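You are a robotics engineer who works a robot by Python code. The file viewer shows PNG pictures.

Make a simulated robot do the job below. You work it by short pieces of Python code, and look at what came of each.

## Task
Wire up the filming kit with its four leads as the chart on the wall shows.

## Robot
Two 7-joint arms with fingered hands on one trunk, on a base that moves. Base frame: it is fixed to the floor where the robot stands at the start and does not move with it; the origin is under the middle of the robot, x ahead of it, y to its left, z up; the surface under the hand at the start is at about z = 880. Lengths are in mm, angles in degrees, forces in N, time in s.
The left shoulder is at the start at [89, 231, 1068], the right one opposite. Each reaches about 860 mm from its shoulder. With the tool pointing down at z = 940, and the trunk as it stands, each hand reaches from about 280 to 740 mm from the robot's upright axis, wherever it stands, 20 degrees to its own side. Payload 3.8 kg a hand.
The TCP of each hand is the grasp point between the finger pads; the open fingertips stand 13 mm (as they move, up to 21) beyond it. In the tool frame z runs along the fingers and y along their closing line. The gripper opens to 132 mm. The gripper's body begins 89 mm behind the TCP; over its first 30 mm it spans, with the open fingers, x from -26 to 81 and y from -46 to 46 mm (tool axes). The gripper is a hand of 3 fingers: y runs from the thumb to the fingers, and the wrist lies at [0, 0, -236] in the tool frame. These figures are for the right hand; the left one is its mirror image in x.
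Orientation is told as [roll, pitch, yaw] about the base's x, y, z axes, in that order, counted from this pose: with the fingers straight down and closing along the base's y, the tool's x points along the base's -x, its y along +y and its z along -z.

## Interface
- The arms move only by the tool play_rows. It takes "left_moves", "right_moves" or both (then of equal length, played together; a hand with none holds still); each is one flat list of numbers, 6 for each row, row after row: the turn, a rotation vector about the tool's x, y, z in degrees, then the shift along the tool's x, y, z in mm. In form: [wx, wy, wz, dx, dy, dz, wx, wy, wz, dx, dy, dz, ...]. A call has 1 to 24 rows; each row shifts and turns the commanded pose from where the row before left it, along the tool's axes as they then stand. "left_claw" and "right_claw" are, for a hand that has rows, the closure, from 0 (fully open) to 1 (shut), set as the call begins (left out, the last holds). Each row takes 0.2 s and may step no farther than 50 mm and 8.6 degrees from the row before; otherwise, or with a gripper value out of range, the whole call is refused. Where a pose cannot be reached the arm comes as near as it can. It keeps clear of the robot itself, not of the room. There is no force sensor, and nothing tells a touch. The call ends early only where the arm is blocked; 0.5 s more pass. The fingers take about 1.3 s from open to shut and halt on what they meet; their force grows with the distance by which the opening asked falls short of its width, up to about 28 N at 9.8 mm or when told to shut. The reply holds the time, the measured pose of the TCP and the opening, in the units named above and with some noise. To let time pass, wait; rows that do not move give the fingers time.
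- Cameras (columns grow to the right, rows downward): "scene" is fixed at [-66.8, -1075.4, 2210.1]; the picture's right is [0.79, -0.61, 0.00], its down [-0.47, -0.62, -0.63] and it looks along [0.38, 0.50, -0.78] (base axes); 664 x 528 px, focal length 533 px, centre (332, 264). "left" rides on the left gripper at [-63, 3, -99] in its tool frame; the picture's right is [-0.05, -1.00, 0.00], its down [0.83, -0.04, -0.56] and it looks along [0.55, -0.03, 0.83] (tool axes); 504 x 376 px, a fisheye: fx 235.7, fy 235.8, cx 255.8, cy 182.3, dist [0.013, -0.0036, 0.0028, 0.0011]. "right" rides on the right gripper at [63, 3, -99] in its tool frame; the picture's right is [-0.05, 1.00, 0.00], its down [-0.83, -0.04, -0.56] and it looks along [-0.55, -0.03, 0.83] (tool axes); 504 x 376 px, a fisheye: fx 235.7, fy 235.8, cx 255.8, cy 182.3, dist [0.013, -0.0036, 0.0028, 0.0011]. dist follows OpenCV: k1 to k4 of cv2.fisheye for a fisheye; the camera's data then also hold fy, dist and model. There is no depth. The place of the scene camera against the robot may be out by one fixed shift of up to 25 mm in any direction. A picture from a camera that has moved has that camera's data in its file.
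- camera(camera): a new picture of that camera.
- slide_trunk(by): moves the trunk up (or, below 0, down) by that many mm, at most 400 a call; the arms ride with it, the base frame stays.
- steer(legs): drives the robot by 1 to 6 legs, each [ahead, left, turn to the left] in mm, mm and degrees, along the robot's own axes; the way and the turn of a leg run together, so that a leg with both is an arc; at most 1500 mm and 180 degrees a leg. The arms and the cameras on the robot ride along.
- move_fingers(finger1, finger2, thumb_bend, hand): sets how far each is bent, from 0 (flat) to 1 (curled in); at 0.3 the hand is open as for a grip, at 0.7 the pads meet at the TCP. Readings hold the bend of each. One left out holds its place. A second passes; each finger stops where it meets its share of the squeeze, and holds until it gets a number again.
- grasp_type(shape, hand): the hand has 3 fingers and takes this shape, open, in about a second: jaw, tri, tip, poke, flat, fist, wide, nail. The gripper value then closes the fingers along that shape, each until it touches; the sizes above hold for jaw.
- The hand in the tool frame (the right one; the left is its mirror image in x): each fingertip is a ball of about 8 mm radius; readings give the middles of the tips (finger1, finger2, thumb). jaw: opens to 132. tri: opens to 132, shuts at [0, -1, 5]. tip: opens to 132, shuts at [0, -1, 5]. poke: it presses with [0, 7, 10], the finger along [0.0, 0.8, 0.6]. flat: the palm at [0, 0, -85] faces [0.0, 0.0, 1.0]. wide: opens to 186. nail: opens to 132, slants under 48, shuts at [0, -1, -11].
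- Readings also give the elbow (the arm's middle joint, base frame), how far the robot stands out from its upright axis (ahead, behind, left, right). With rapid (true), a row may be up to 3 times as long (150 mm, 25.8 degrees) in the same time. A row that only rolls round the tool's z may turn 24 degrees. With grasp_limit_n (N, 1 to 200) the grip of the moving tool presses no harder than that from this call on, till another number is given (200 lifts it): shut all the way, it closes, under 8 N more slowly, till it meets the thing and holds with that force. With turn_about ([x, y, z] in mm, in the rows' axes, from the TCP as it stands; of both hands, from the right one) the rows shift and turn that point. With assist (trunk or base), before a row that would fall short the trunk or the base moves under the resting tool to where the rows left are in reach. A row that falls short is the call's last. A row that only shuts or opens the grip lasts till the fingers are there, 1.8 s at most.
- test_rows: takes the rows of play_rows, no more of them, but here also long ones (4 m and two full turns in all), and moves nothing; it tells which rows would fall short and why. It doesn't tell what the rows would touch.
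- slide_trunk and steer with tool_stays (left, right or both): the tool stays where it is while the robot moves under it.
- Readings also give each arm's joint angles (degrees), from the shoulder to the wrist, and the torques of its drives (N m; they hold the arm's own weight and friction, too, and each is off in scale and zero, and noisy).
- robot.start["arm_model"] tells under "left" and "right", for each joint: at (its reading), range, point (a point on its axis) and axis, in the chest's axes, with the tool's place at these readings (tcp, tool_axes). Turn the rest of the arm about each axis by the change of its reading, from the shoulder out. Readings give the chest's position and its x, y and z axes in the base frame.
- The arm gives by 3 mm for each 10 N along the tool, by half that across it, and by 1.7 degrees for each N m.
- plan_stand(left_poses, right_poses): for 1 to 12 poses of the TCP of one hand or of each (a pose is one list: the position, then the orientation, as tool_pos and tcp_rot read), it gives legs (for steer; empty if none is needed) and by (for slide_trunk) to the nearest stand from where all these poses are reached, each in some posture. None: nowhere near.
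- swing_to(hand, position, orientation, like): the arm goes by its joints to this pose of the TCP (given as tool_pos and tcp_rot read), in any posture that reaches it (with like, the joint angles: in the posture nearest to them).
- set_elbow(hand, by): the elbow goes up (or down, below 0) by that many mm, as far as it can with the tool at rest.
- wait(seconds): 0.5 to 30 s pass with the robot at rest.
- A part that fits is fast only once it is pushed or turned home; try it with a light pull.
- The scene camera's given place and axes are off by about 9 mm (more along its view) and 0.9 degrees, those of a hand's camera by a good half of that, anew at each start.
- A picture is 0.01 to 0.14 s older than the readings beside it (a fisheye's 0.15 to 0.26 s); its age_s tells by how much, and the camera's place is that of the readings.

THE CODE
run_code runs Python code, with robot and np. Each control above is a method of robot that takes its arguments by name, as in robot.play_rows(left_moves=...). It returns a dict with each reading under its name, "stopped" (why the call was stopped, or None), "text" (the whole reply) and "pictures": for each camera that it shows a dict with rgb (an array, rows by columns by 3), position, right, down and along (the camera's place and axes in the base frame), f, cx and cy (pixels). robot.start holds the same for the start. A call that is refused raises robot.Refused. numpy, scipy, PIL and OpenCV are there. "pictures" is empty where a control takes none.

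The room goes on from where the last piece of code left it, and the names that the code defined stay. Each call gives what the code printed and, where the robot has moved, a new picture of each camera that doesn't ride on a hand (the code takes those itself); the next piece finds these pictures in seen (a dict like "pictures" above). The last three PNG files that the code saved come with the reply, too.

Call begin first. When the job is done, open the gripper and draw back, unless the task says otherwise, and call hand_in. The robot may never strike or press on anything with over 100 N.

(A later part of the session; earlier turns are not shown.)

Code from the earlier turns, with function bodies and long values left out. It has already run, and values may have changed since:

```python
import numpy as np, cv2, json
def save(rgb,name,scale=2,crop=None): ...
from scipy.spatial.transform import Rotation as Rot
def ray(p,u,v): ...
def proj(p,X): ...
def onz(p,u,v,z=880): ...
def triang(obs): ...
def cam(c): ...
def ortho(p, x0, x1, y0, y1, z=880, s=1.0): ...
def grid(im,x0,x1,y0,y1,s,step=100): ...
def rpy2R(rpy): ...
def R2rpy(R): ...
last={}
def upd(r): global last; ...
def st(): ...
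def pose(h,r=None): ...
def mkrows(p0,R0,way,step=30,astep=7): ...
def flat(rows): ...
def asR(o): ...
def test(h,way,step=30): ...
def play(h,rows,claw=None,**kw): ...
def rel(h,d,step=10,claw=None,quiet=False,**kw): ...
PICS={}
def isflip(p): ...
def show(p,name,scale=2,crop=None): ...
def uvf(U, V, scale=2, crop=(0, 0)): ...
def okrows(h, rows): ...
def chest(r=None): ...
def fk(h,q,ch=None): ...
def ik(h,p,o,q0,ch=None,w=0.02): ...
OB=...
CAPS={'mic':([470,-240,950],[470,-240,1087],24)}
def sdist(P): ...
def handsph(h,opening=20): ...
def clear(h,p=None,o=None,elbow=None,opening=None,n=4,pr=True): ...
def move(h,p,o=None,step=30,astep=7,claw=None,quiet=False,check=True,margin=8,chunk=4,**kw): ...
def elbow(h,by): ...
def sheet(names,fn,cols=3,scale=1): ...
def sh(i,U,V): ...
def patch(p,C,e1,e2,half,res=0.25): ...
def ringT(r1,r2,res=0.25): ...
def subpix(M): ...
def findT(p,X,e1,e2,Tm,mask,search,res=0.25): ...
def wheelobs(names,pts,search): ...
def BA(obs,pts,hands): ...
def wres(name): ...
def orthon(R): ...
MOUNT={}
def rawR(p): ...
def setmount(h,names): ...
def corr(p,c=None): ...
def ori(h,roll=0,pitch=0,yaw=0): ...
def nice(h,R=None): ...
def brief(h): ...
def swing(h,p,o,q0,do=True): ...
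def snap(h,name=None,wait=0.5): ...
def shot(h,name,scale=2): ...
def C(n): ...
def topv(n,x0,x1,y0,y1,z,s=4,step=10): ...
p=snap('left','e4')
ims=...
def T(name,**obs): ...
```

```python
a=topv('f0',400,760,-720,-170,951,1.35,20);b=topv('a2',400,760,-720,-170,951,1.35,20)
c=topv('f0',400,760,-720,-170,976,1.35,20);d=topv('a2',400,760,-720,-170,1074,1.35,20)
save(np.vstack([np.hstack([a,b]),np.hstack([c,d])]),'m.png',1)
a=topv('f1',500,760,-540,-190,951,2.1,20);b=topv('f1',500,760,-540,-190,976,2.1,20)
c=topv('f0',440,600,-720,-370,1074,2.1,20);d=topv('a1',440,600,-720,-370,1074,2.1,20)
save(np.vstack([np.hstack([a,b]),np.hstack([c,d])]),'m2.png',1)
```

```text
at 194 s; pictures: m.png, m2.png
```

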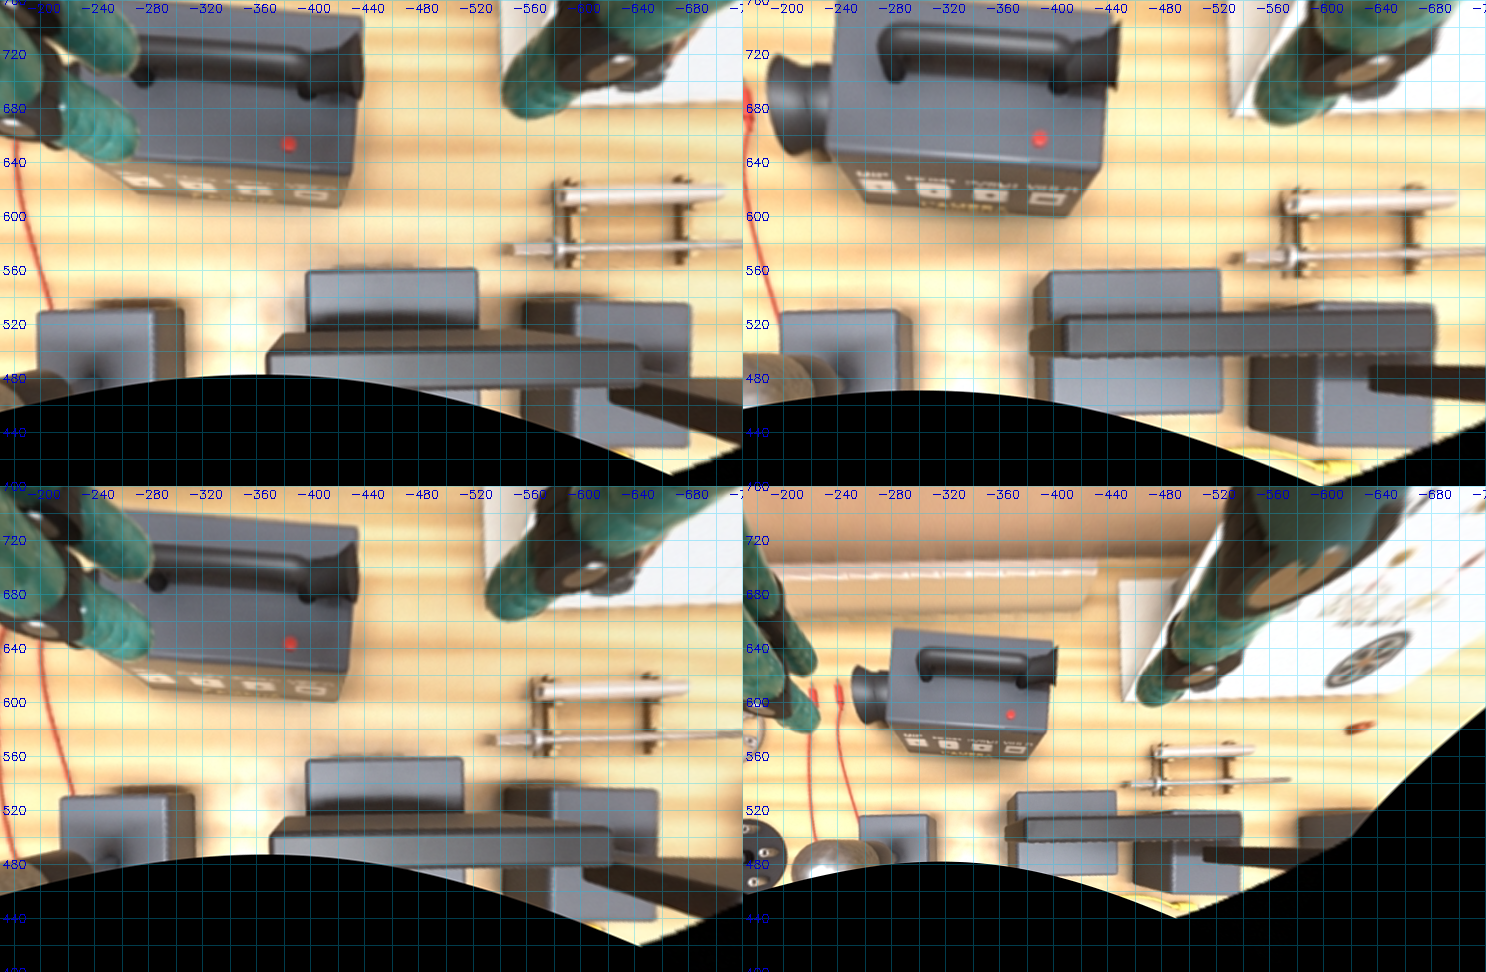

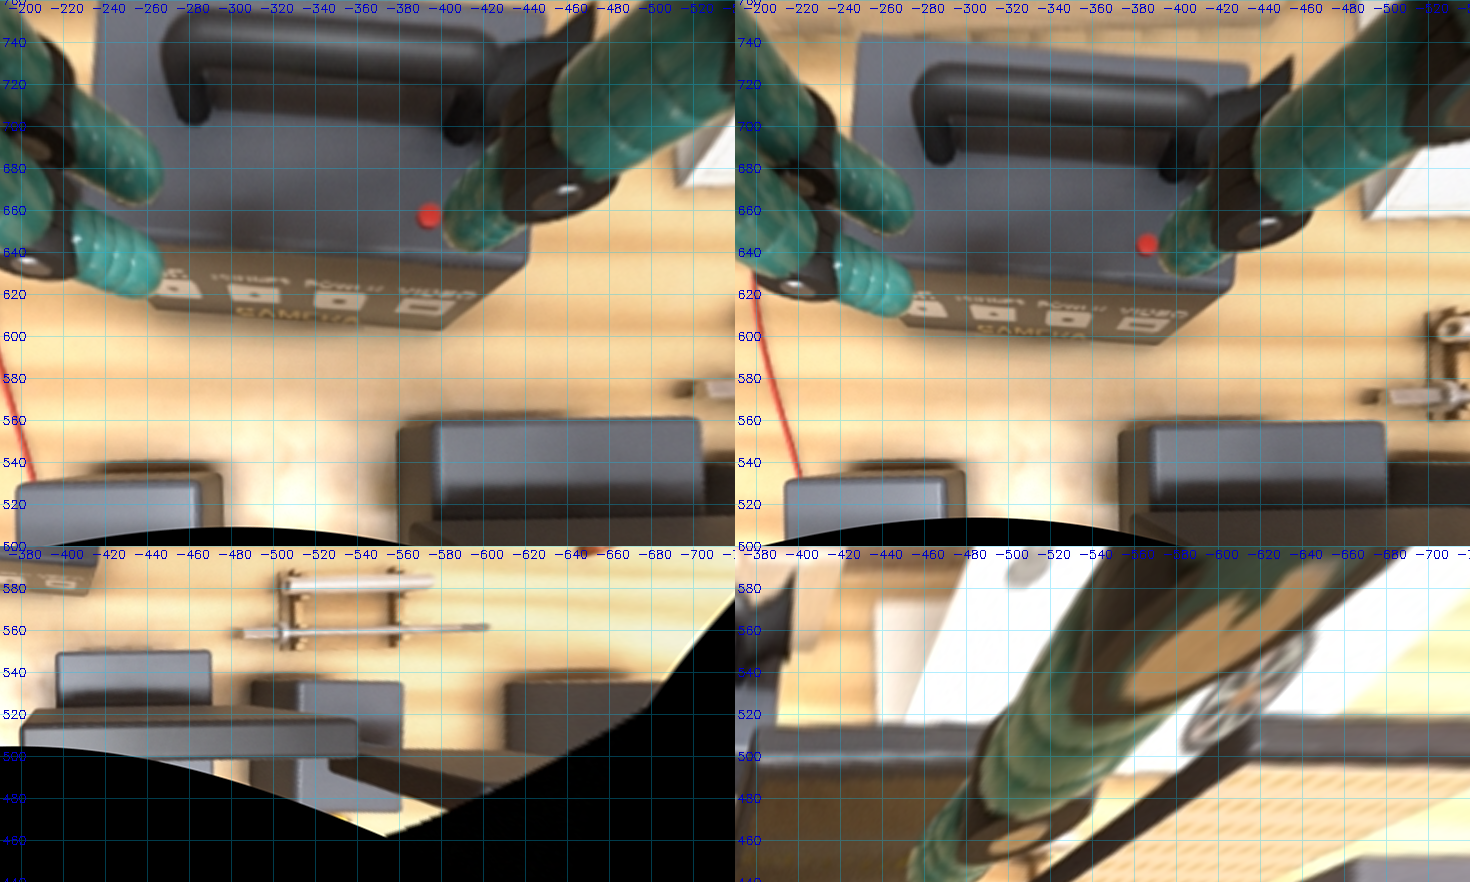

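```python
TZ=881.0
OB.update({'micbase':([476.5,-241.5,916],[55,44,35],0),'cam':([682.6,-338.5,928.5],[53.5,92,47.5],-4.3),'camhandle':([688,-343,996],[10,66,20],-4.3),'finder':([684,-413,1003],[22,22,24],-4.3),
 'lens':([692,-216,926],[37,27,37],-4.3),'monbase':([507.5,-460,916],[53.5,64,35],0),'screen':([508,-460.5,1023.5],[9,80.5,50.5],0),'lampbase':([483,-639,916],[53,43,35],0),
 'lamppanel':([483,-640,1045],[24,62,50],0),'disc':([470,5,900],[55,55,25],0)})
CAPS['mic']=([477,-240,950],[477,-240,1087],24)
move('right',[590,-325,1010],[0,-5,0],claw=0.7)
move('right',[588,-325,960],[0,-15,0],step=15);shot('right','f2')
```

```text
right pos [590.2, -324.6, 1012.0] ori [ 0.1 -5.   0.1] open 41.0 q [102.3, 55.8, -82.6, 91.2, 98.5, -82.8, -33.6] elb [379.7, -555.1, 1263.8] t 194.7
 clear [(36, ('tip', 'cam')), (49, ('fing', 'cam')), (49, ('hcam', 'screen'))]
right pos [587.3, -325.3, 958.6] ori [  0.5 -14.8  -0.4] open 39.8 q [98.5, 58.9, -86.7, 103.4, 84.1, -71.3, -22.1] elb [373.0, -573.7, 1245.7] t 195.9
 clear [(24, ('body', 'screen')), (24, ('tip', 'cam')), (26, ('fing', 'cam'))]
at 196 s; pictures: scene, f2.png
```

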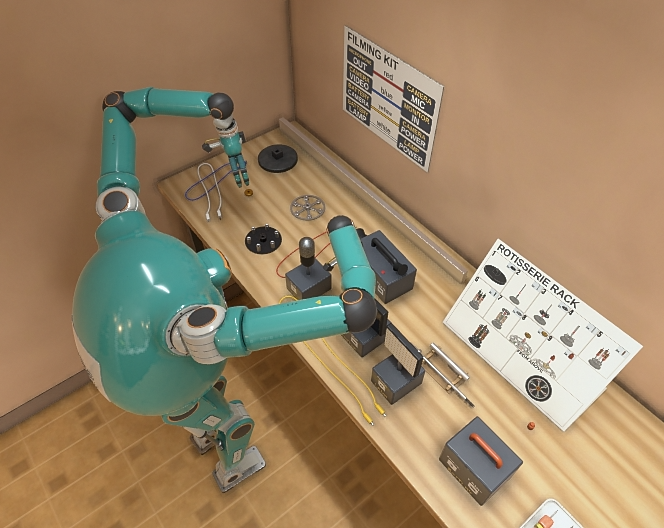

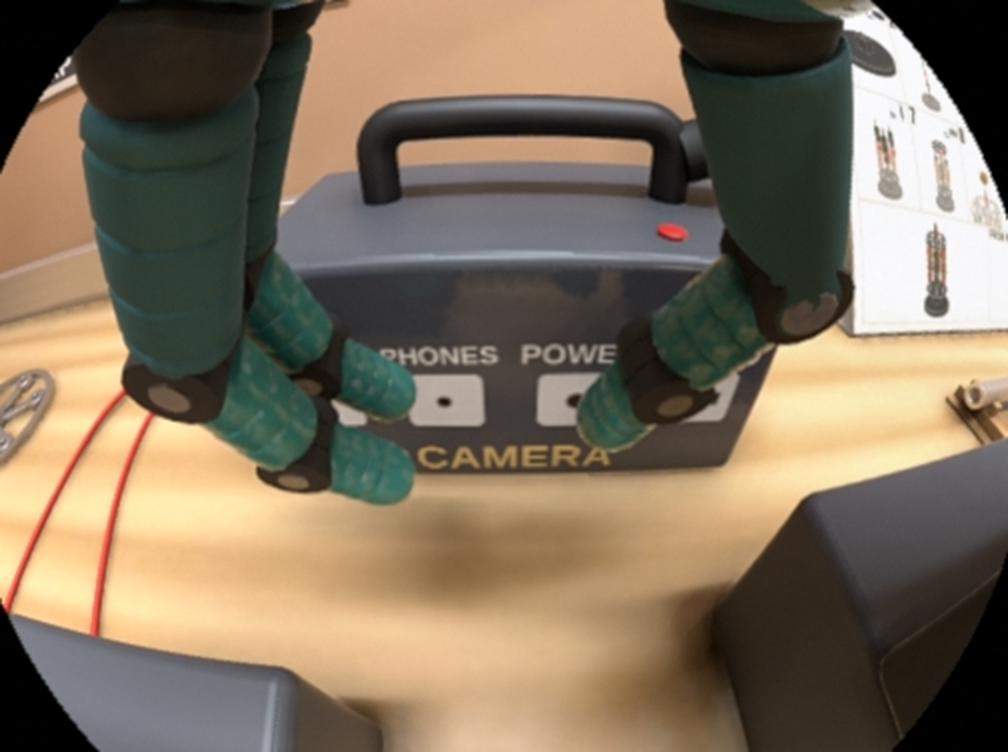

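```python
move('right',[590,-325,990],[0,-22,0],step=15,claw=0.6);shot('right','f3')
move('right',[590,-325,1010],[0,0,0],step=15,claw=0.75)
move('left',[560,-20,1100],ori('left',0,-25,-60),claw=0.3)
o=ori('left',0,-50,-90);p=[590,-180,1060]
print(ik('left',np.array(p),o,last['left_joint angles']))
move('left',p,o);shot('left','g0')
```

```text
right pos [593.4, -325.6, 989.2] ori [ -0.1 -22.3   0.4] open 52.8 q [100.7, 61.5, -85.9, 109.4, 77.9, -71.4, -17.2] elb [361.9, -585.2, 1260.7] t 198.1
 clear [(21, ('tip', 'cam')), (24, ('body', 'screen')), (35, ('fing', 'cam'))]
right pos [588.2, -323.1, 1011.3] ori [-0.3  0.2 -0.1] open 31.9 q [103.2, 53.3, -83.7, 85.6, 103.2, -85.9, -36.9] elb [385.8, -542.5, 1261.9] t 199.9
 clear [(36, ('tip', 'cam')), (48, ('fing', 'cam')), (53, ('hcam', 'mic'))]
left pos [559.8, -18.7, 1098.1] ori [  0.2 -24.5 -59.9] open 91.4 q [98.6, 72.0, -69.5, 104.5, 107.3, -71.7, -94.5] elb [322.5, 294.2, 1272.9] t 202.2
 clear [(144, ('upper', 'wallL')), (148, ('forearm', 'wallL')), (150, ('tip', 'mic'))]
(array([  72.5,   40.1,  -38.1,   85.4,  101.5,  -72.8, -128.8]), np.float64(0.0005080557494426173), array([ 388. ,  195.8, 1108.1]))
left pos [591.2, -179.2, 1062.5] ori [  0.  -50.3 -90. ] open 91.4 q [84.4, 49.6, -59.8, 85.6, 119.5, -58.7, -134.9] elb [389.0, 216.3, 1176.7] t 204.4
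 clear [(40, ('tip', 'mic')), (52, ('fing', 'mic')), (89, ('tip', 'lens'))]
at 205 s; pictures: scene, f3.png, g0.png
```

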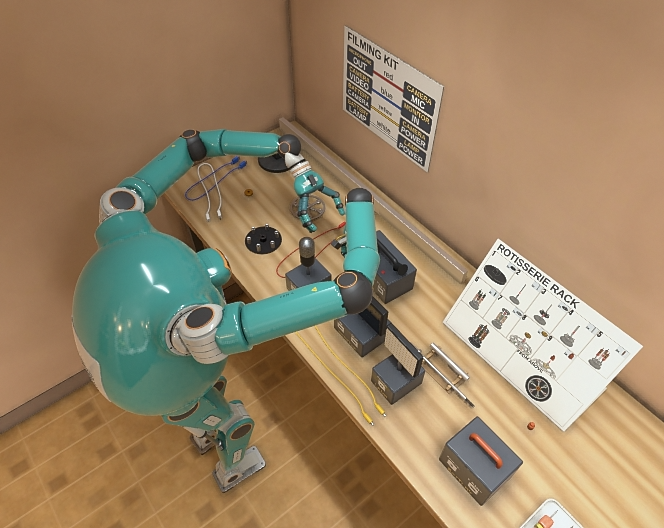

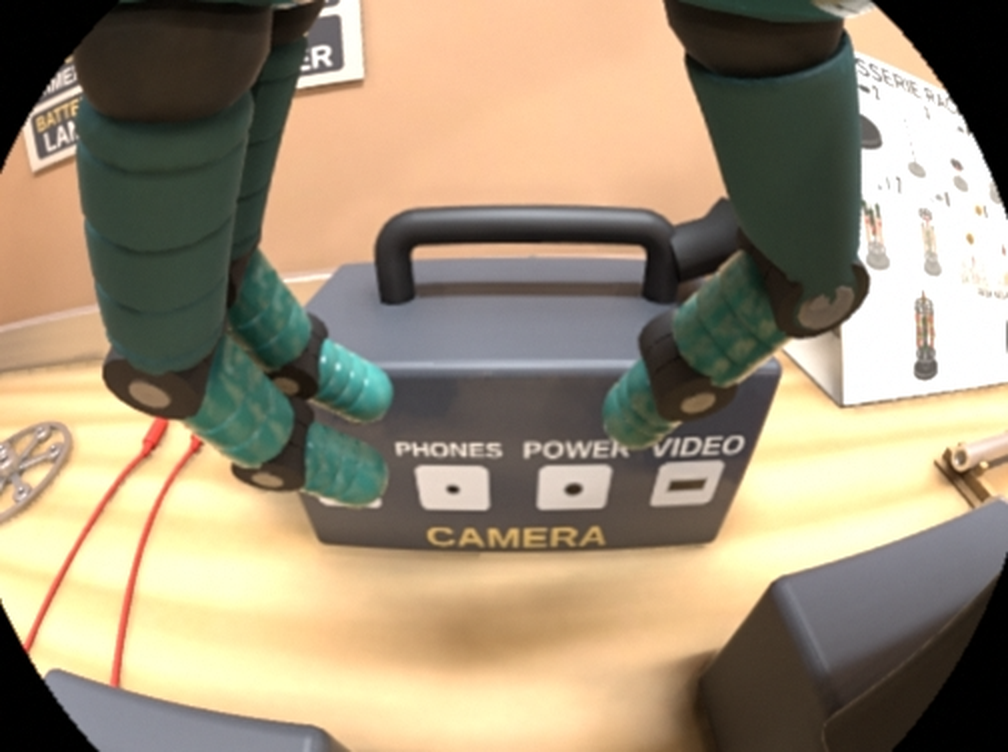

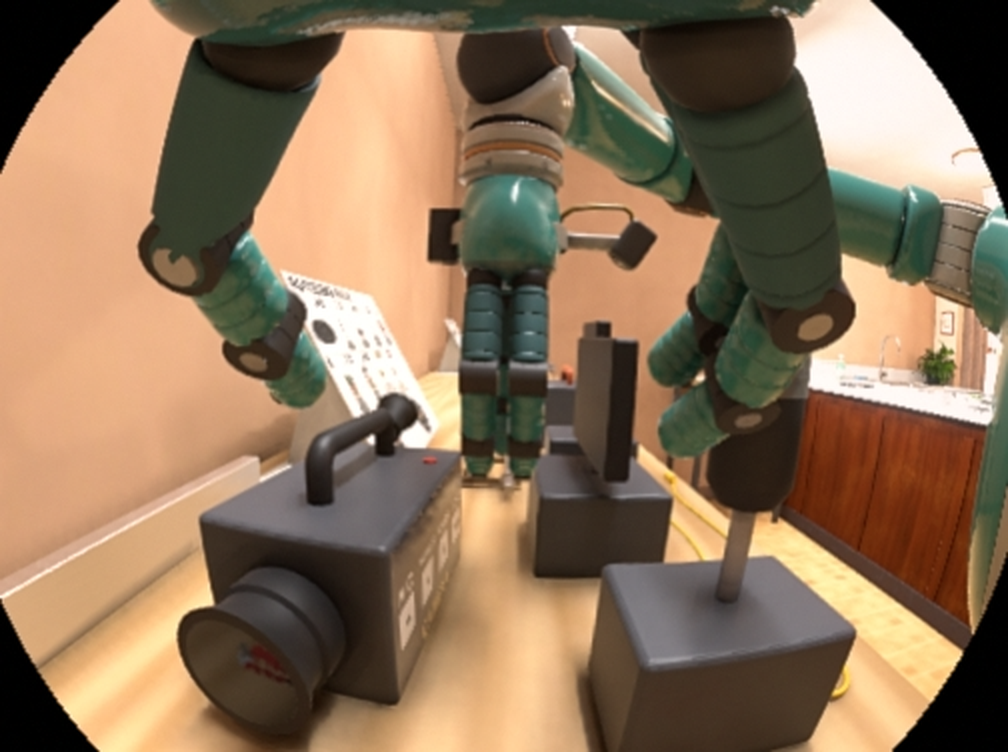

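```python
def planev(p,O,e1,e2,a0,a1,b0,b1,s=4,step=10,alpha=0.3):
    # columns along e1 from a0 to a1, rows along e2 from b0 to b1
    a=np.arange(a0,a1,1/s);b=np.arange(b0,b1,1/s);A,B=np.meshgrid(a,b)
    P=np.asarray(O,float)+A[...,None]*np.asarray(e1,float)+B[...,None]*np.asarray(e2,float)
    uv=proj(p,P).astype(np.float32)
    im=cv2.remap(np.asarray(p['rgb']).astype(np.uint8),uv[...,0],uv[...,1],cv2.INTER_CUBIC);ov=im.copy()
    k=max(1,int(np.ceil(30/(step*s))))
    for x in range(int(np.ceil(a0/step))*step,int(a1)+1,step): c=int(round((x-a0)*s));cv2.line(ov,(c,0),(c,im.shape[0]),(0,255,0) if x==0 else (0,200,255),1)
    for x in range(int(np.ceil(b0/step))*step,int(b1)+1,step): c=int(round((x-b0)*s));cv2.line(ov,(0,c),(im.shape[1],c),(0,255,0) if x==0 else (0,200,255),1)
    im=cv2.addWeighted(im,1-alpha,ov,alpha,0)
    for x in range(int(np.ceil(a0/step/k))*step*k,int(a1)+1,step*k): cv2.putText(im,str(x),(int((x-a0)*s)-10,12),0,0.4,(255,255,0),1)
    for x in range(int(np.ceil(b0/step/k))*step*k,int(b1)+1,step*k): cv2.putText(im,str(x),(2,int((x-b0)*s)+4),0,0.4,(255,255,0),1)
    return im
t,R=pose('right',PICS['g0']['rd']);p=C('g0')
save(np.hstack([planev(p,t+R[:,1]*y,R[:,0],R[:,2],-60,100,-220,30,4) for y in(40,8)]),'m.png',1)
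def face(yaw):
    n=np.array([np.cos(np.radians(yaw)),np.sin(np.radians(yaw)),0]);return n,np.array([n[1],-n[0],0]),np.array([0,0,-1.])
n,e1,e2=face(-4.3)
save(np.vstack([planev(C(k),[626.5,-354.7,924],e1,e2,-110,70,-25,25,7) for k in['f2','f3','f1','a3']]),'m2.png',1)
```

```text
at 205 s; pictures: m.png, m2.png
```

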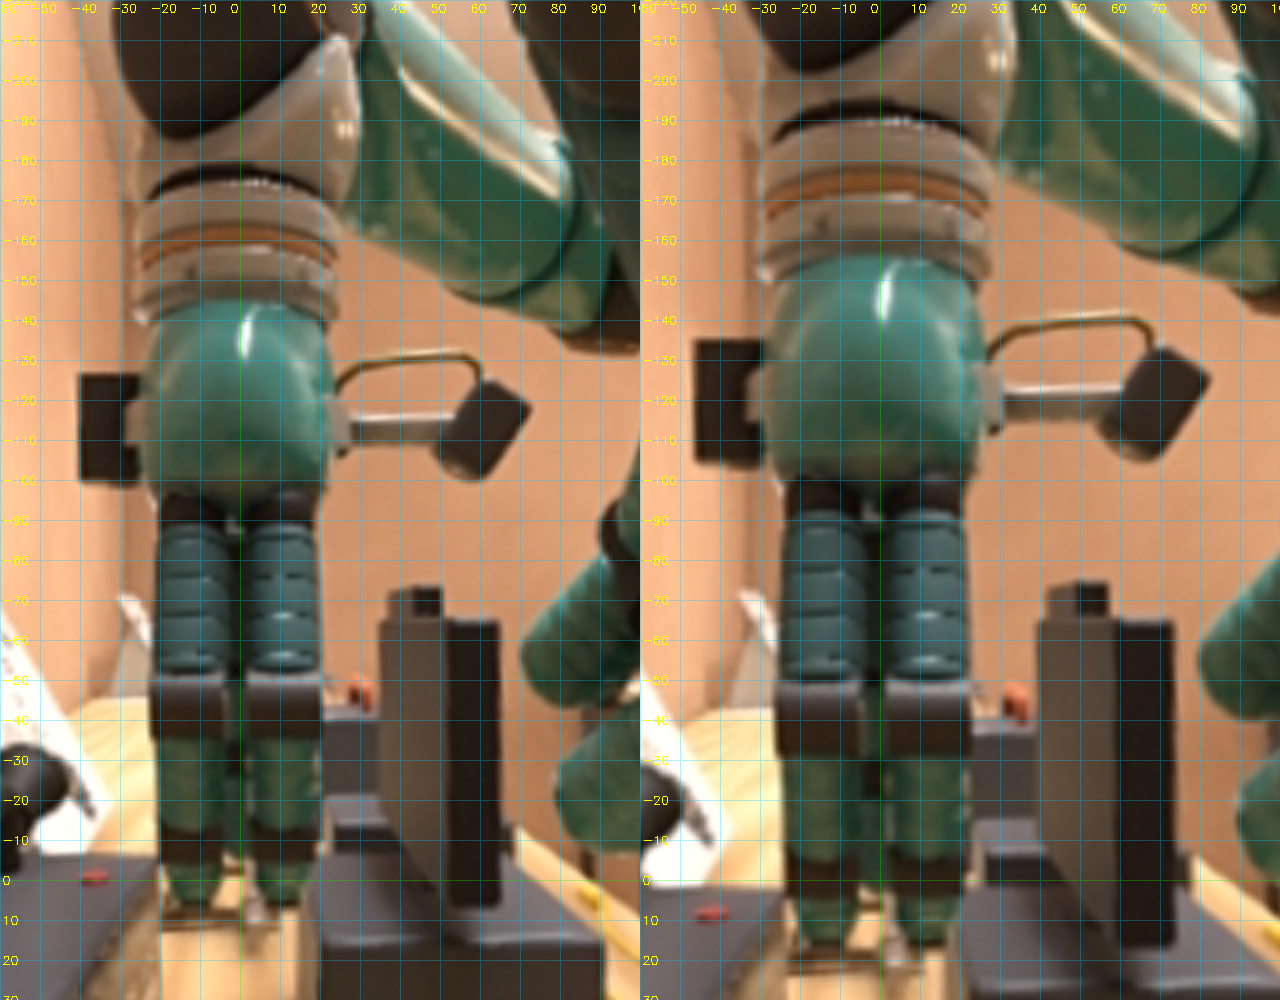

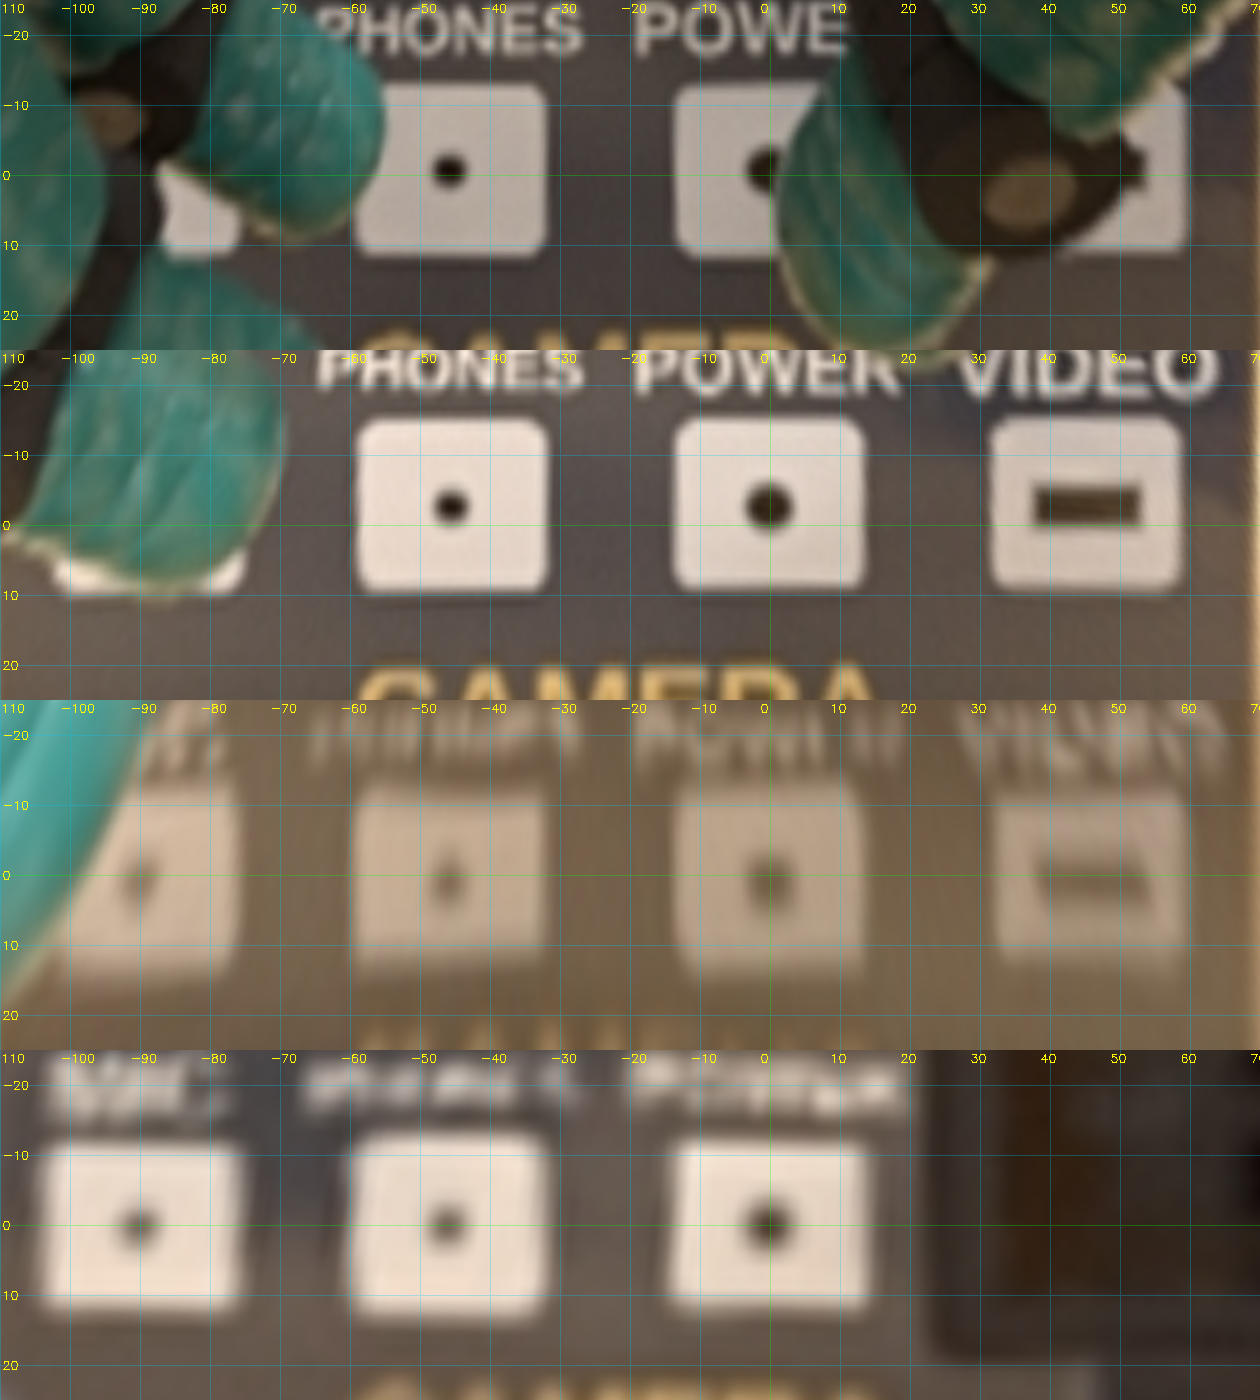

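```python
def handsph(h,opening=20):
    s=1 if h=='right' else -1;L=[];o=opening/2+8
    for x,sg in [(12,1),(-12,1),(0,-1)]:
        L+=[('tip',[x,sg*o,5],8),('tip',[x,sg*(o+14),-4],9)]
        k=max(46,o-8)
        L+=[('fing',[x,sg*(o+14+k)/2,-20],9),('fing',[x,sg*k,-38],10),('fing',[x,sg*(k+33)/2,-62],10),('fing',[x,sg*33,-85],11)]
    for z in(-112,-135):
        for y in(-19,19):L.append(('body',[0,y,z],27))
    L+=[('body',[0,0,-165],31),('body',[0,0,-195],34),('wrist',[0,0,-236],44),('hcam',[s*67,3,-118],16),('hcam',[s*45,0,-127],13),('hbox',[-s*35,0,-120],16)]
    return L
move('right',[590,-325,1160],[0,0,0])
move('left',[590,-150,1170],ori('left',0,-55,-90))
move('right',[590,-290,1170],[0,0,90]);
ims=[]
for shape in['jaw','nail']:
    upd(robot.grasp_type(shape=shape,hand='right'))
    for c in[0.82,0.92]:
        r=play('right',[[0]*6]*4,claw=c,grasp_limit_n=200);p=snap('left','g_%s%d'%(shape,c*100),1.0);t,R=pose('right')
        print(shape,c,last['right_opening'],last['right_bend'],last['right_fingertips'])
        ims.append(planev(p,t-R[:,0]*12,R[:,1],R[:,2],-75,75,-100,25,5))
save(np.vstack([np.hstack(ims[:2]),np.hstack(ims[2:])]),'m.png',1)
```

```text
right pos [589.6, -325.3, 1161.3] ori [ 0.4 -0.1 -0.1] open 32.7 q [115.7, 52.8, -79.2, 73.6, 110.8, -101.2, -42.5] elb [375.2, -521.9, 1328.0] t 207.1
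 clear [(103, ('tip', 'mic')), (106, ('tip', 'screen')), (112, ('fing', 'mic'))]
left pos [589.4, -151.6, 1170.1] ori [  0.5 -55.  -90.2] open 91.4 q [89.5, 55.2, -53.5, 84.4, 127.4, -65.2, -133.8] elb [378.4, 236.1, 1215.7] t 208.4
 clear [(97, ('tip', 'mic')), (117, ('fing', 'mic')), (190, ('tip', 'camhandle'))]
right pos [590.5, -289.8, 1169.9] ori [ 0.2  0.  90.1] open 32.7 q [113.5, 46.3, -70.6, 69.1, 106.0, -106.7, -129.5] elb [389.1, -493.0, 1316.3] t 211.5
 clear [(88, ('tip', 'mic')), (98, ('fing', 'mic')), (122, ('tip', 'screen'))]
jaw 0.82 22.6 [0.63, 0.63, 0.63] [[12.5, 18.3, 4.9], [-12.0, 20.1, 5.5], [-0.1, -20.6, 3.2]]
jaw 0.92 10.7 [0.67, 0.67, 0.67] [[12.7, 13.7, 5.4], [-11.9, 13.0, 5.8], [-0.4, -15.1, 3.9]]
nail 0.82 24.1 [0.68, 0.68, 0.52] [[12.0, 19.6, -11.5], [-11.9, 20.1, -10.4], [-0.5, -20.6, -12.2]]
nail 0.92 10.4 [0.72, 0.72, 0.57] [[11.9, 13.3, -10.7], [-12.1, 13.2, -11.0], [0.7, -14.6, -12.2]]
at 226 s; pictures: scene, m.png
```

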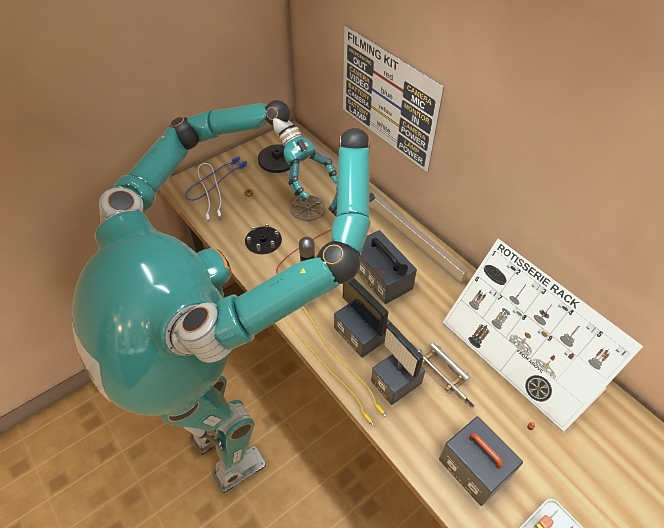

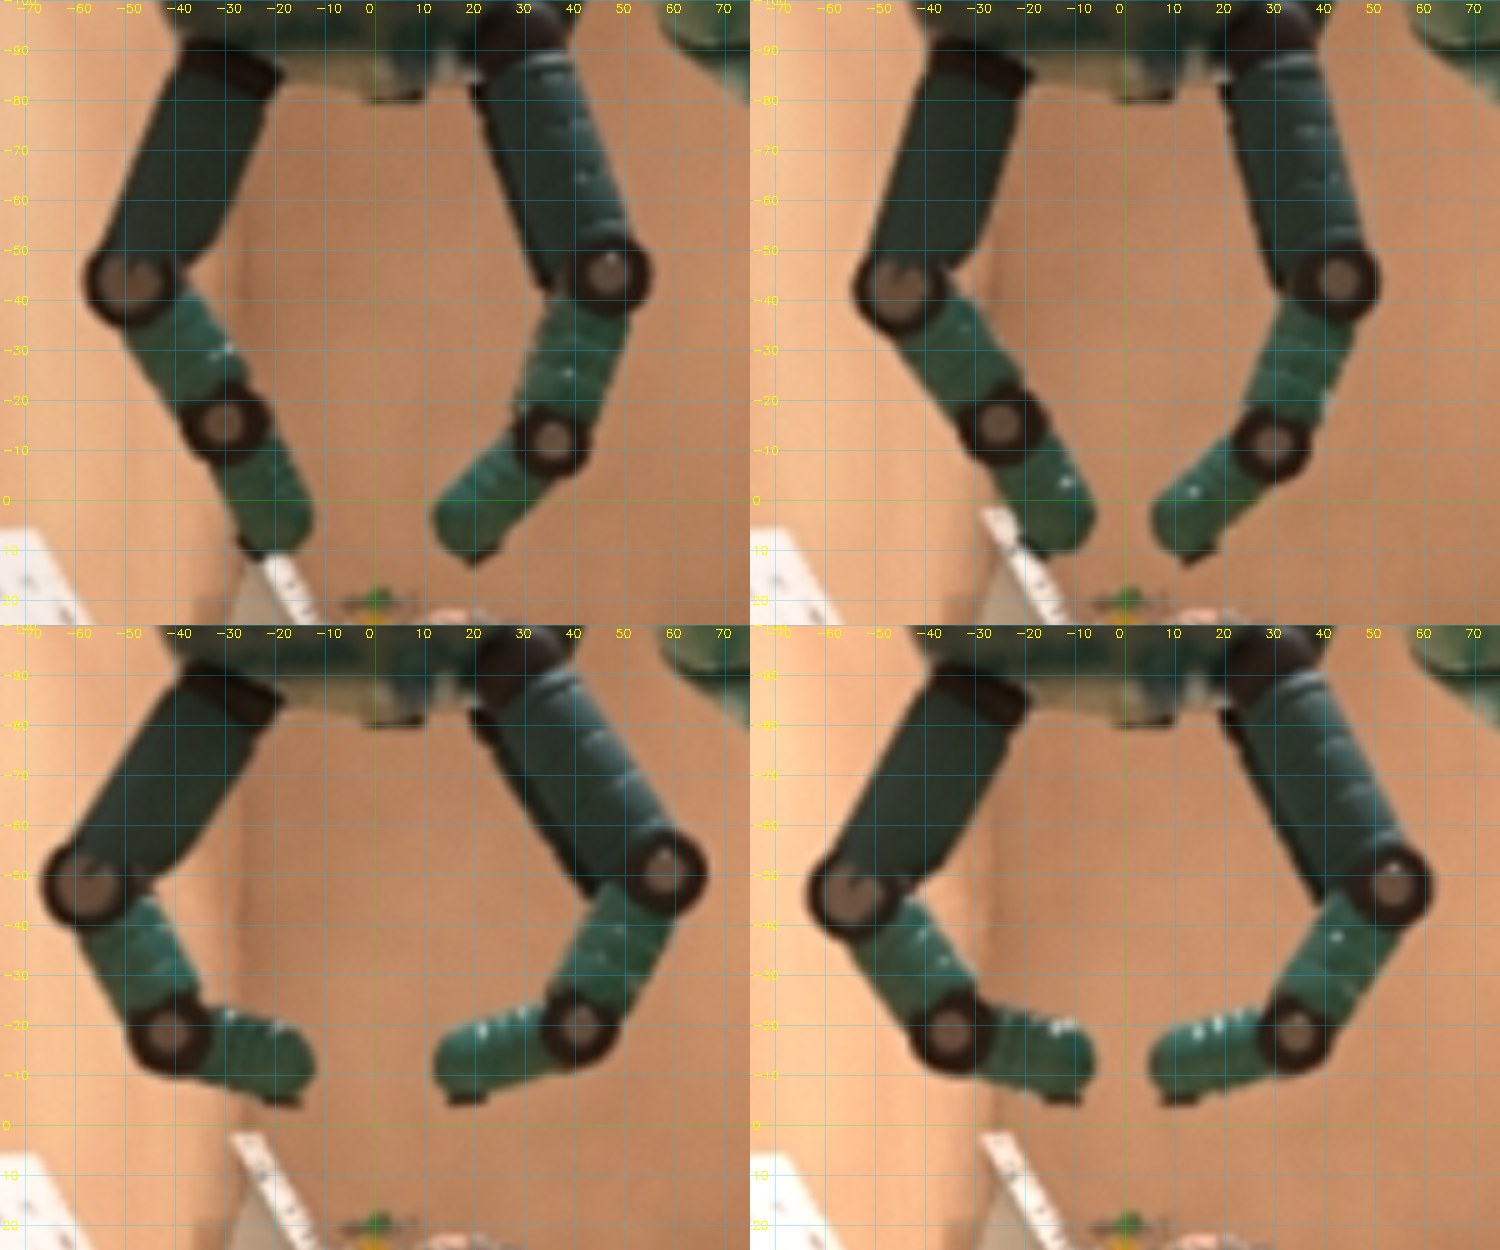

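```python
upd(robot.grasp_type(shape='jaw',hand='right'))
move('right',[560,-480,1200],[0,-10,30],claw=0.3)
move('left',[620,-80,1100],ori('left',0,-10,-10),claw=0.8)
G=np.array([711.6,-94.2,893.5]);o=ori('left',0,0,6.5)
print(ik('left',G,o,last['left_joint angles']))
print(test('left',[(G+[0,0,60],o),(G,o)]))
```

```text
right pos [560.7, -480.9, 1201.6] ori [ -0.3 -10.2  30. ] open 89.1 q [110.2, 79.0, -70.1, 86.5, 108.5, -100.8, -84.0] elb [286.7, -639.2, 1317.6] t 230.7
 clear [(113, ('tip', 'screen')), (132, ('tip', 'lamppanel')), (136, ('fing', 'screen'))]
left pos [620.0, -79.2, 1100.2] ori [ -0.3 -10.1 -10.1] open 26.5 q [115.2, 47.0, -86.1, 79.1, 105.1, -83.5, -44.4] elb [388.7, 159.4, 1320.5] t 233.8
 clear [(140, ('fing', 'mic')), (146, ('tip', 'mic')), (153, ('tip', 'lens'))]
(array([ 96.8,   9.1, -86.7,  11. , 101.9, -81.2, -63. ]), np.float64(6.358564180415666), array([ 413.7,  -14.8, 1161. ]))
left hand would fall short: row 1, 2 (row 1: the arm is stretched; short by 10.0 mm and 1.0 degrees; the last pose is in reach with the trunk moved by -100.0 mm; with assist the robot looks for a place from which the rows are in reach)
left fingertips at the last pose, as now bent (base frame): [[702.0, -115.0, 887.0], [726.0, -112.0, 887.0], [709.0, -71.0, 889.0]]
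at 234 s; pictures: scene
```

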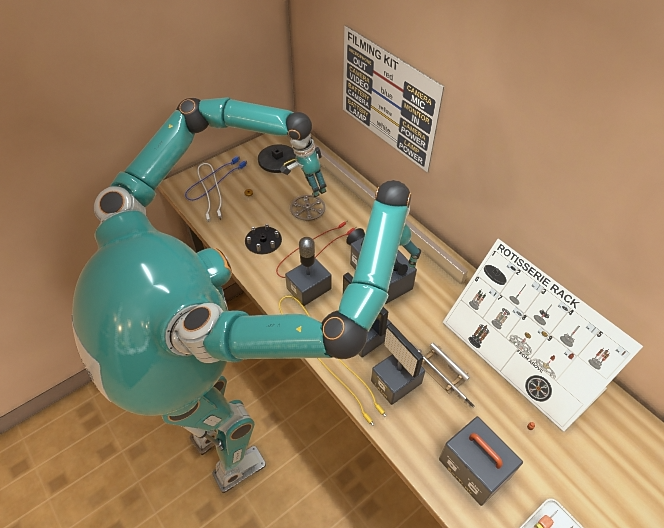

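```python
def pre_shift(d):
    out=[]
    for h in('left','right'):
        p,R=pose(h);e=np.array(last[h+'_elbow'])
        out.append(min((clear(h,p+t*np.array(d,float),R,e+t*np.array(d,float),pr=False)[0] for t in np.linspace(0,1,12)),key=lambda x:x[0]))
    print('shift clearance',out);return min(o[0] for o in out)
def steer(dx,dy,turn=0,minc=45):
    if pre_shift([dx,dy,0])<minc: raise RuntimeError('steer unsafe')
    r=upd(robot.steer(legs=[[float(dx),float(dy),float(turn)]]));print('base',r['robot x, y, heading']);brief('left');brief('right');return r
def trunk(by):
    if pre_shift([0,0,by*1.3 if by<0 else by])<50: raise RuntimeError('trunk unsafe')
    r=upd(robot.slide_trunk(by=by));st();print('chest',last['chest position']);brief('left');brief('right');clear('left',n=2);clear('right',n=2)
move('right',[560,-470,1270],[0,-25,10])
steer(0,-80);trunk(-45)
print(ik('left',G,o,last['left_joint angles']))
print(test('left',[(G+[0,0,60],o),(G,o)]))
```

```text
right pos [558.9, -469.7, 1269.1] ori [  0.1 -25.2   9.7] open 89.1 q [115.4, 83.5, -66.0, 94.4, 103.4, -96.0, -59.1] elb [256.8, -650.7, 1336.5] t 235.0
 clear [(179, ('tip', 'screen')), (182, ('tip', 'lamppanel')), (197, ('fing', 'lamppanel'))]
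shift clearance [(99, ('fing', 'mic')), (173, ('tip', 'lamppanel'))]
base [69.2, -247.9, -0.0]
left pos [621.4, -156.7, 1099.8] ori [  0.3 -10.  -10.2] open 26.5 q [115.3, 46.7, -86.2, 78.9, 104.9, -83.8, -44.5] elb [388.2, 76.7, 1318.0] t 236.5
right pos [558.5, -548.7, 1270.2] ori [  0.1 -25.1   9.8] open 89.1 q [115.3, 83.5, -66.0, 94.3, 103.4, -96.0, -59.3] elb [259.2, -730.4, 1336.5] t 236.5
shift clearance [(72, ('tip', 'lens')), (120, ('tip', 'lamppanel'))]
chest [90.5, -249.0, 1132.8]
left pos [620.9, -157.6, 1057.6] ori [  0.4 -10.1 -10.4] open 26.5 q [105.1, 45.7, -51.4, 88.1, 84.1, -106.7, -36.9] elb [443.5, 88.3, 1175.1] t 238.2
right pos [559.8, -548.7, 1224.6] ori [  0.1 -25.1  10. ] open 89.1 q [102.7, 79.1, -28.2, 99.4, 94.5, -114.6, -53.2] elb [329.9, -731.4, 1225.5] t 238.2
 clear [(88, ('tip', 'lens')), (90, ('fing', 'mic'))]
 clear [(132, ('tip', 'lamppanel')), (134, ('upper', 'lamppanel'))]
(array([106.1,  40. , -82.4,  53.1,  97.6, -84.6, -48.2]), np.float64(0.0003938534181195897), array([ 452.5,   53.3, 1154.2]))
every row is in reach
left fingertips at the last pose, as now bent (base frame): [[701.0, -117.0, 885.0], [725.0, -114.0, 885.0], [708.0, -73.0, 886.0]]
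at 238 s; pictures: scene
```

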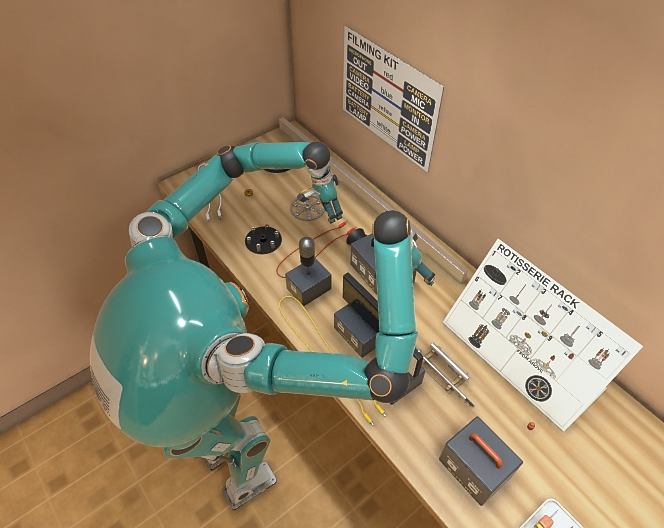

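```python
def ftool(p):
    h=p['hand'];q=corr(p,np.zeros(6));m,Rm=MOUNT[h]
    Rc=np.stack([q['right'],q['down'],q['along']],1);R=Rc@Rm.T
    return q['position']-R@m,R
def drawtips(im,h,rd,t,R,tomap):
    for f in rd[h+'_fingertips']:
        c=tomap(t+R@np.array(f));cv2.circle(im,(int(c[0]),int(c[1])),4,(255,0,255),1)
elbow('right',110);elbow('left',90)
move('left',[690,-90,1000],o)
move('left',G+[0,0,35],o,step=15,claw=0.82)
p=snap('left','h0');t,R=ftool(p);print(t,nice('left',R))
show(p,'h0');save(topv('h0',670,770,-160,-60,886.2,8,5),'m.png',1)
```

```text
right pos [559.7, -548.8, 1224.1] ori [  0.1 -25.1  10. ] open 89.1 q [164.2, 90.2, -112.3, 100.7, 113.4, -85.7, -60.5] elb [232.8, -731.0, 1331.5] t 240.7
 clear [(132, ('tip', 'lamppanel')), (135, ('tip', 'screen')), (148, ('fing', 'lamppanel'))]
left pos [619.4, -159.0, 1055.4] ori [  0.4 -10.1 -10.4] open 26.5 q [124.2, 53.0, -83.2, 88.5, 102.8, -86.1, -38.2] elb [417.8, 96.9, 1268.4] t 242.2
 clear [(86, ('tip', 'lens')), (88, ('fing', 'mic')), (89, ('tip', 'cam'))]
left pos [691.0, -89.2, 999.3] ori [-0.   0.5  6.6] open 26.5 q [116.7, 46.1, -85.3, 59.5, 105.2, -91.6, -45.3] elb [441.6, 69.3, 1222.5] t 243.4
 clear [(65, ('tip', 'lens')), (71, ('fing', 'lens')), (114, ('fing', 'cam'))]
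left pos [711.5, -93.9, 928.6] ori [ 0.1 -0.6  6.6] open 21.9 q [110.3, 41.2, -85.3, 53.8, 101.2, -85.8, -47.8] elb [449.3, 52.0, 1181.4] t 245.6
 clear [(39, ('fing', 'lens')), (53, ('tip', 'lens')), (82, ('body', 'lens'))]
[711.  -94.1 928.8] [ 0.1 -0.5  6.6]
at 246 s; pictures: scene, h0.png, m.png
```

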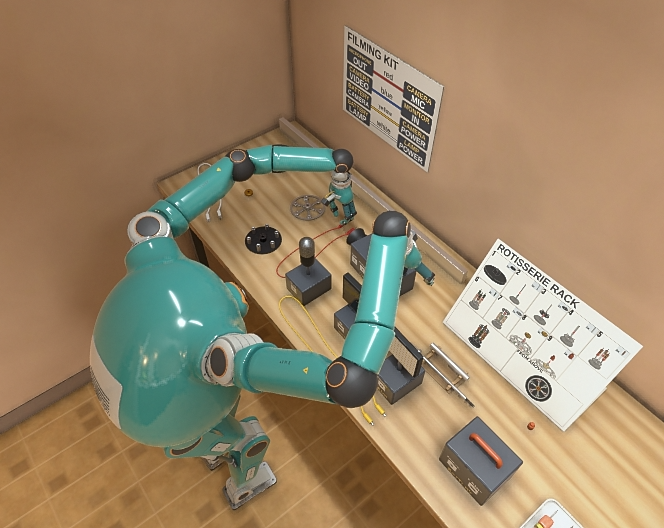

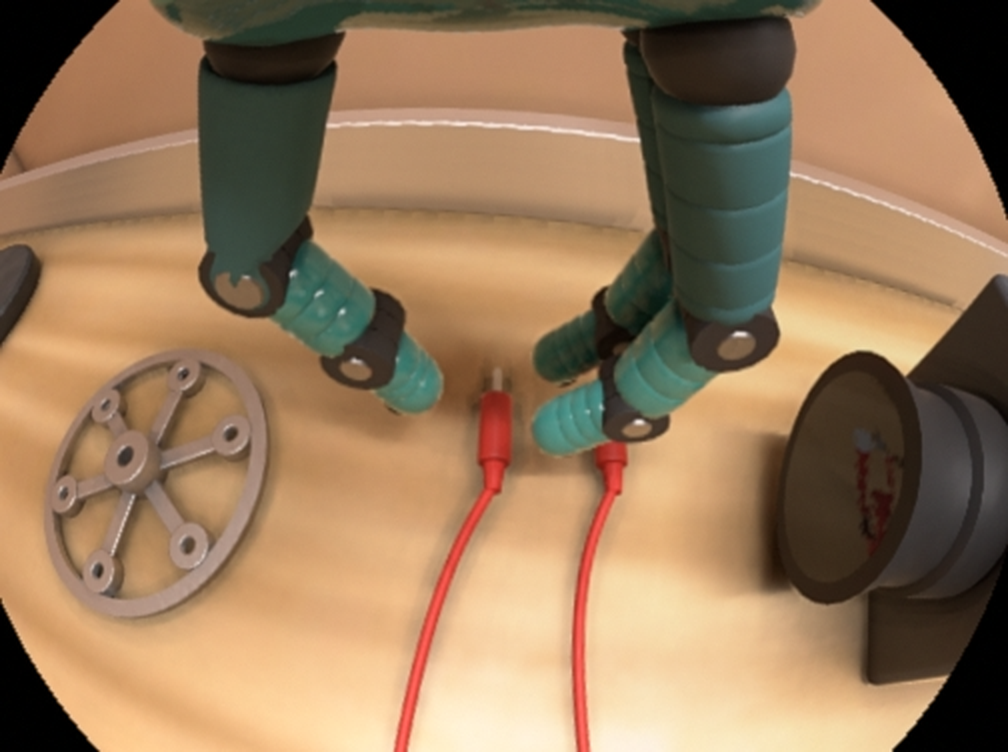

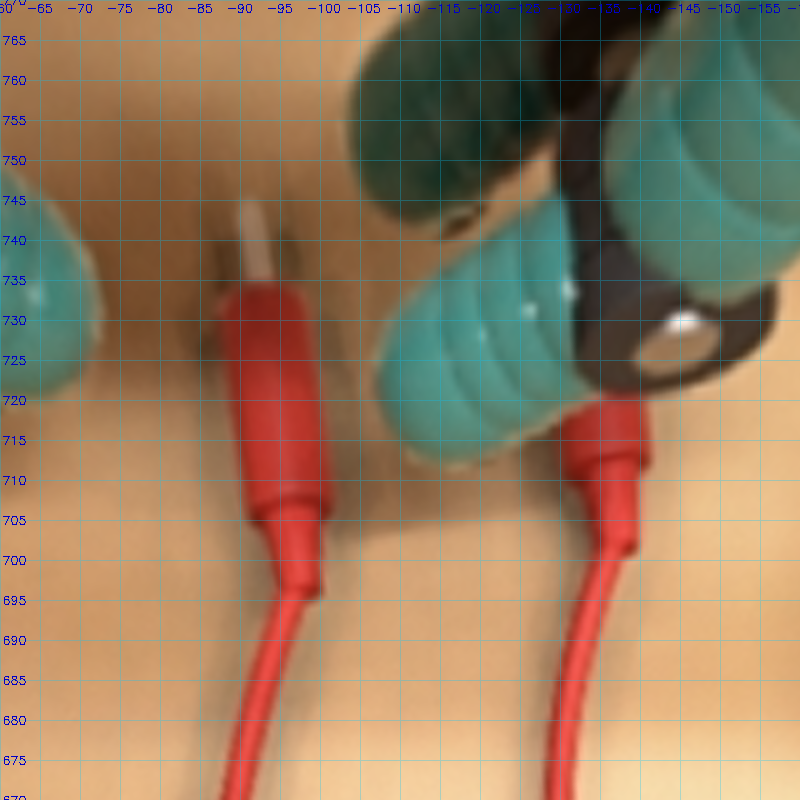

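```python
def nudge(h,d=(0,0,0),rot=(0,0,0),step=5,about=None,claw=None,pr=True,hold=1,**kw):
    # relative move: d in base axes (mm), rot = rotation vector in base axes (deg), about = base point that stays (default TCP)
    p0,R0=pose(h);dR=Rot.from_rotvec(np.radians(np.asarray(rot,float))).as_matrix()
    c=p0 if about is None else np.asarray(about,float)
    p1=c+dR@(p0-c)+np.asarray(d,float)
    rows=mkrows(p0,R0,[(p1,dR@R0)],step,max(1,step*0.6))+[[0]*6]*hold
    r=play(h,rows,claw,**kw)
    if pr: print(h,last[h+'_tool_pos'],nice(h),'op',last[h+'_opening'],'tq',last[h+'_joint torques'],'tips',last[h+'_fingertips'])
    return r
G=np.array([711.2,-95.5,893.5])
nudge('left',G+[0,0,6]-t,rot=[0,0.4,0.6],step=8)
for i in range(4): nudge('left',[0,0,-2],hold=2)
```

```text
left [710.9, -95.6, 900.1] [-0.3 -0.1  7.1] op 21.9 tq [18.27, 5.52, 4.99, -1.32, -0.03, 0.18, 0.04] tips [[-12.3, 20.2, 5.8], [11.8, 19.0, 6.1], [-0.4, -21.0, 5.7]]
left [712.3, -96.2, 897.0] [-0.3 -0.1  7.1] op 21.9 tq [18.76, 4.88, 4.9, -1.35, 0.06, 0.08, 0.01] tips [[-12.3, 20.2, 5.8], [11.8, 19.0, 6.1], [-0.4, -21.0, 5.7]]
left [712.7, -95.7, 895.3] [-0.3 -0.1  7.1] op 21.9 tq [18.61, 5.08, 4.88, -1.53, 0.06, 0.07, 0.0] tips [[-12.3, 20.2, 5.8], [11.8, 19.0, 6.1], [-0.4, -21.0, 5.7]]
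left [711.7, -96.5, 895.0] [-0.3 -0.2  7.1] op 24.5 tq [16.79, 5.4, 4.49, -1.11, 0.05, 0.08, 0.02] tips [[-12.1, 20.0, 4.7], [11.3, 19.0, 5.0], [0.0, -20.8, 3.7]]
left [711.8, -96.6, 895.0] [-0.   0.1  7.1] op 23.2 tq [15.06, 3.54, 3.2, -1.22, 0.19, -0.04, -0.03] tips [[-12.1, 20.0, 4.7], [11.8, 19.6, 4.6], [0.0, -20.8, 3.7]]
at 250 s; pictures: scene
```

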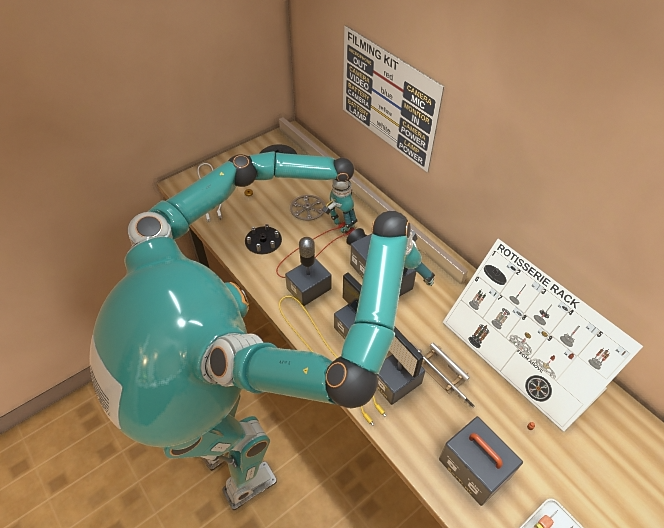

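```python
def zoom(p,X,half=45,s=6,marks=()):
    # virtual pinhole view centred on X, scale s px per mm at X; up is the flipped picture's up
    X=np.asarray(X,float);d=X-p['position'];d/=np.linalg.norm(d)
    e1=-p['right']-(-p['right']@d)*d;e1/=np.linalg.norm(e1);e2=np.cross(d,e1)
    im=planev(p,X,e1,e2,-half,half,-half,half,s,1000,0.0)
    for M,col in marks:
        v=np.asarray(M)-p['position'];Y=p['position']+v*((X-p['position'])@d)/(v@d)-X
        cv2.drawMarker(im,(int(round((Y@e1+half)*s)),int(round((Y@e2+half)*s))),col,cv2.MARKER_CROSS,9,1)
    return im
def handview(p,s=6,z=7):
    # the plane z=const of the tool, forward is up
    t,R=ftool(p);sg=1 if p['hand']=='right' else -1
    return planev(p,t+R[:,2]*z,-sg*R[:,1],sg*R[:,0],-35,35,-50,40,s,5)
nudge('left',[0,0,2],hold=1)
pa=snap('left','h1')
nudge('left',claw=1.0,grasp_limit_n=10,hold=6)
pb=snap('left','h2');print(last['left_opening'],last['left_bend'],last['left_fingertips'])
save(np.hstack([handview(pa,8),handview(pb,8)]),'m.png',1)
```

```text
left [711.3, -96.4, 895.0] [-0.   0.1  7.1] op 23.8 tq [16.59, 5.37, 4.2, -1.0, 0.06, -0.11, 0.02] tips [[-12.1, 20.0, 4.7], [11.8, 19.6, 4.6], [0.0, -20.8, 3.7]]
left [711.7, -94.9, 896.2] [-0.   0.1  7.1] op 3.0 tq [16.63, 4.91, 4.2, -0.98, 0.11, 0.2, 0.01] tips [[-12.5, 8.7, 5.6], [11.6, 9.7, 6.2], [-0.1, -11.4, 4.7]]
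2.7 [0.7, 0.69, 0.69] [[-12.5, 8.7, 5.6], [11.6, 9.7, 6.2], [-0.1, -11.4, 4.7]]
at 253 s; pictures: scene, m.png
```

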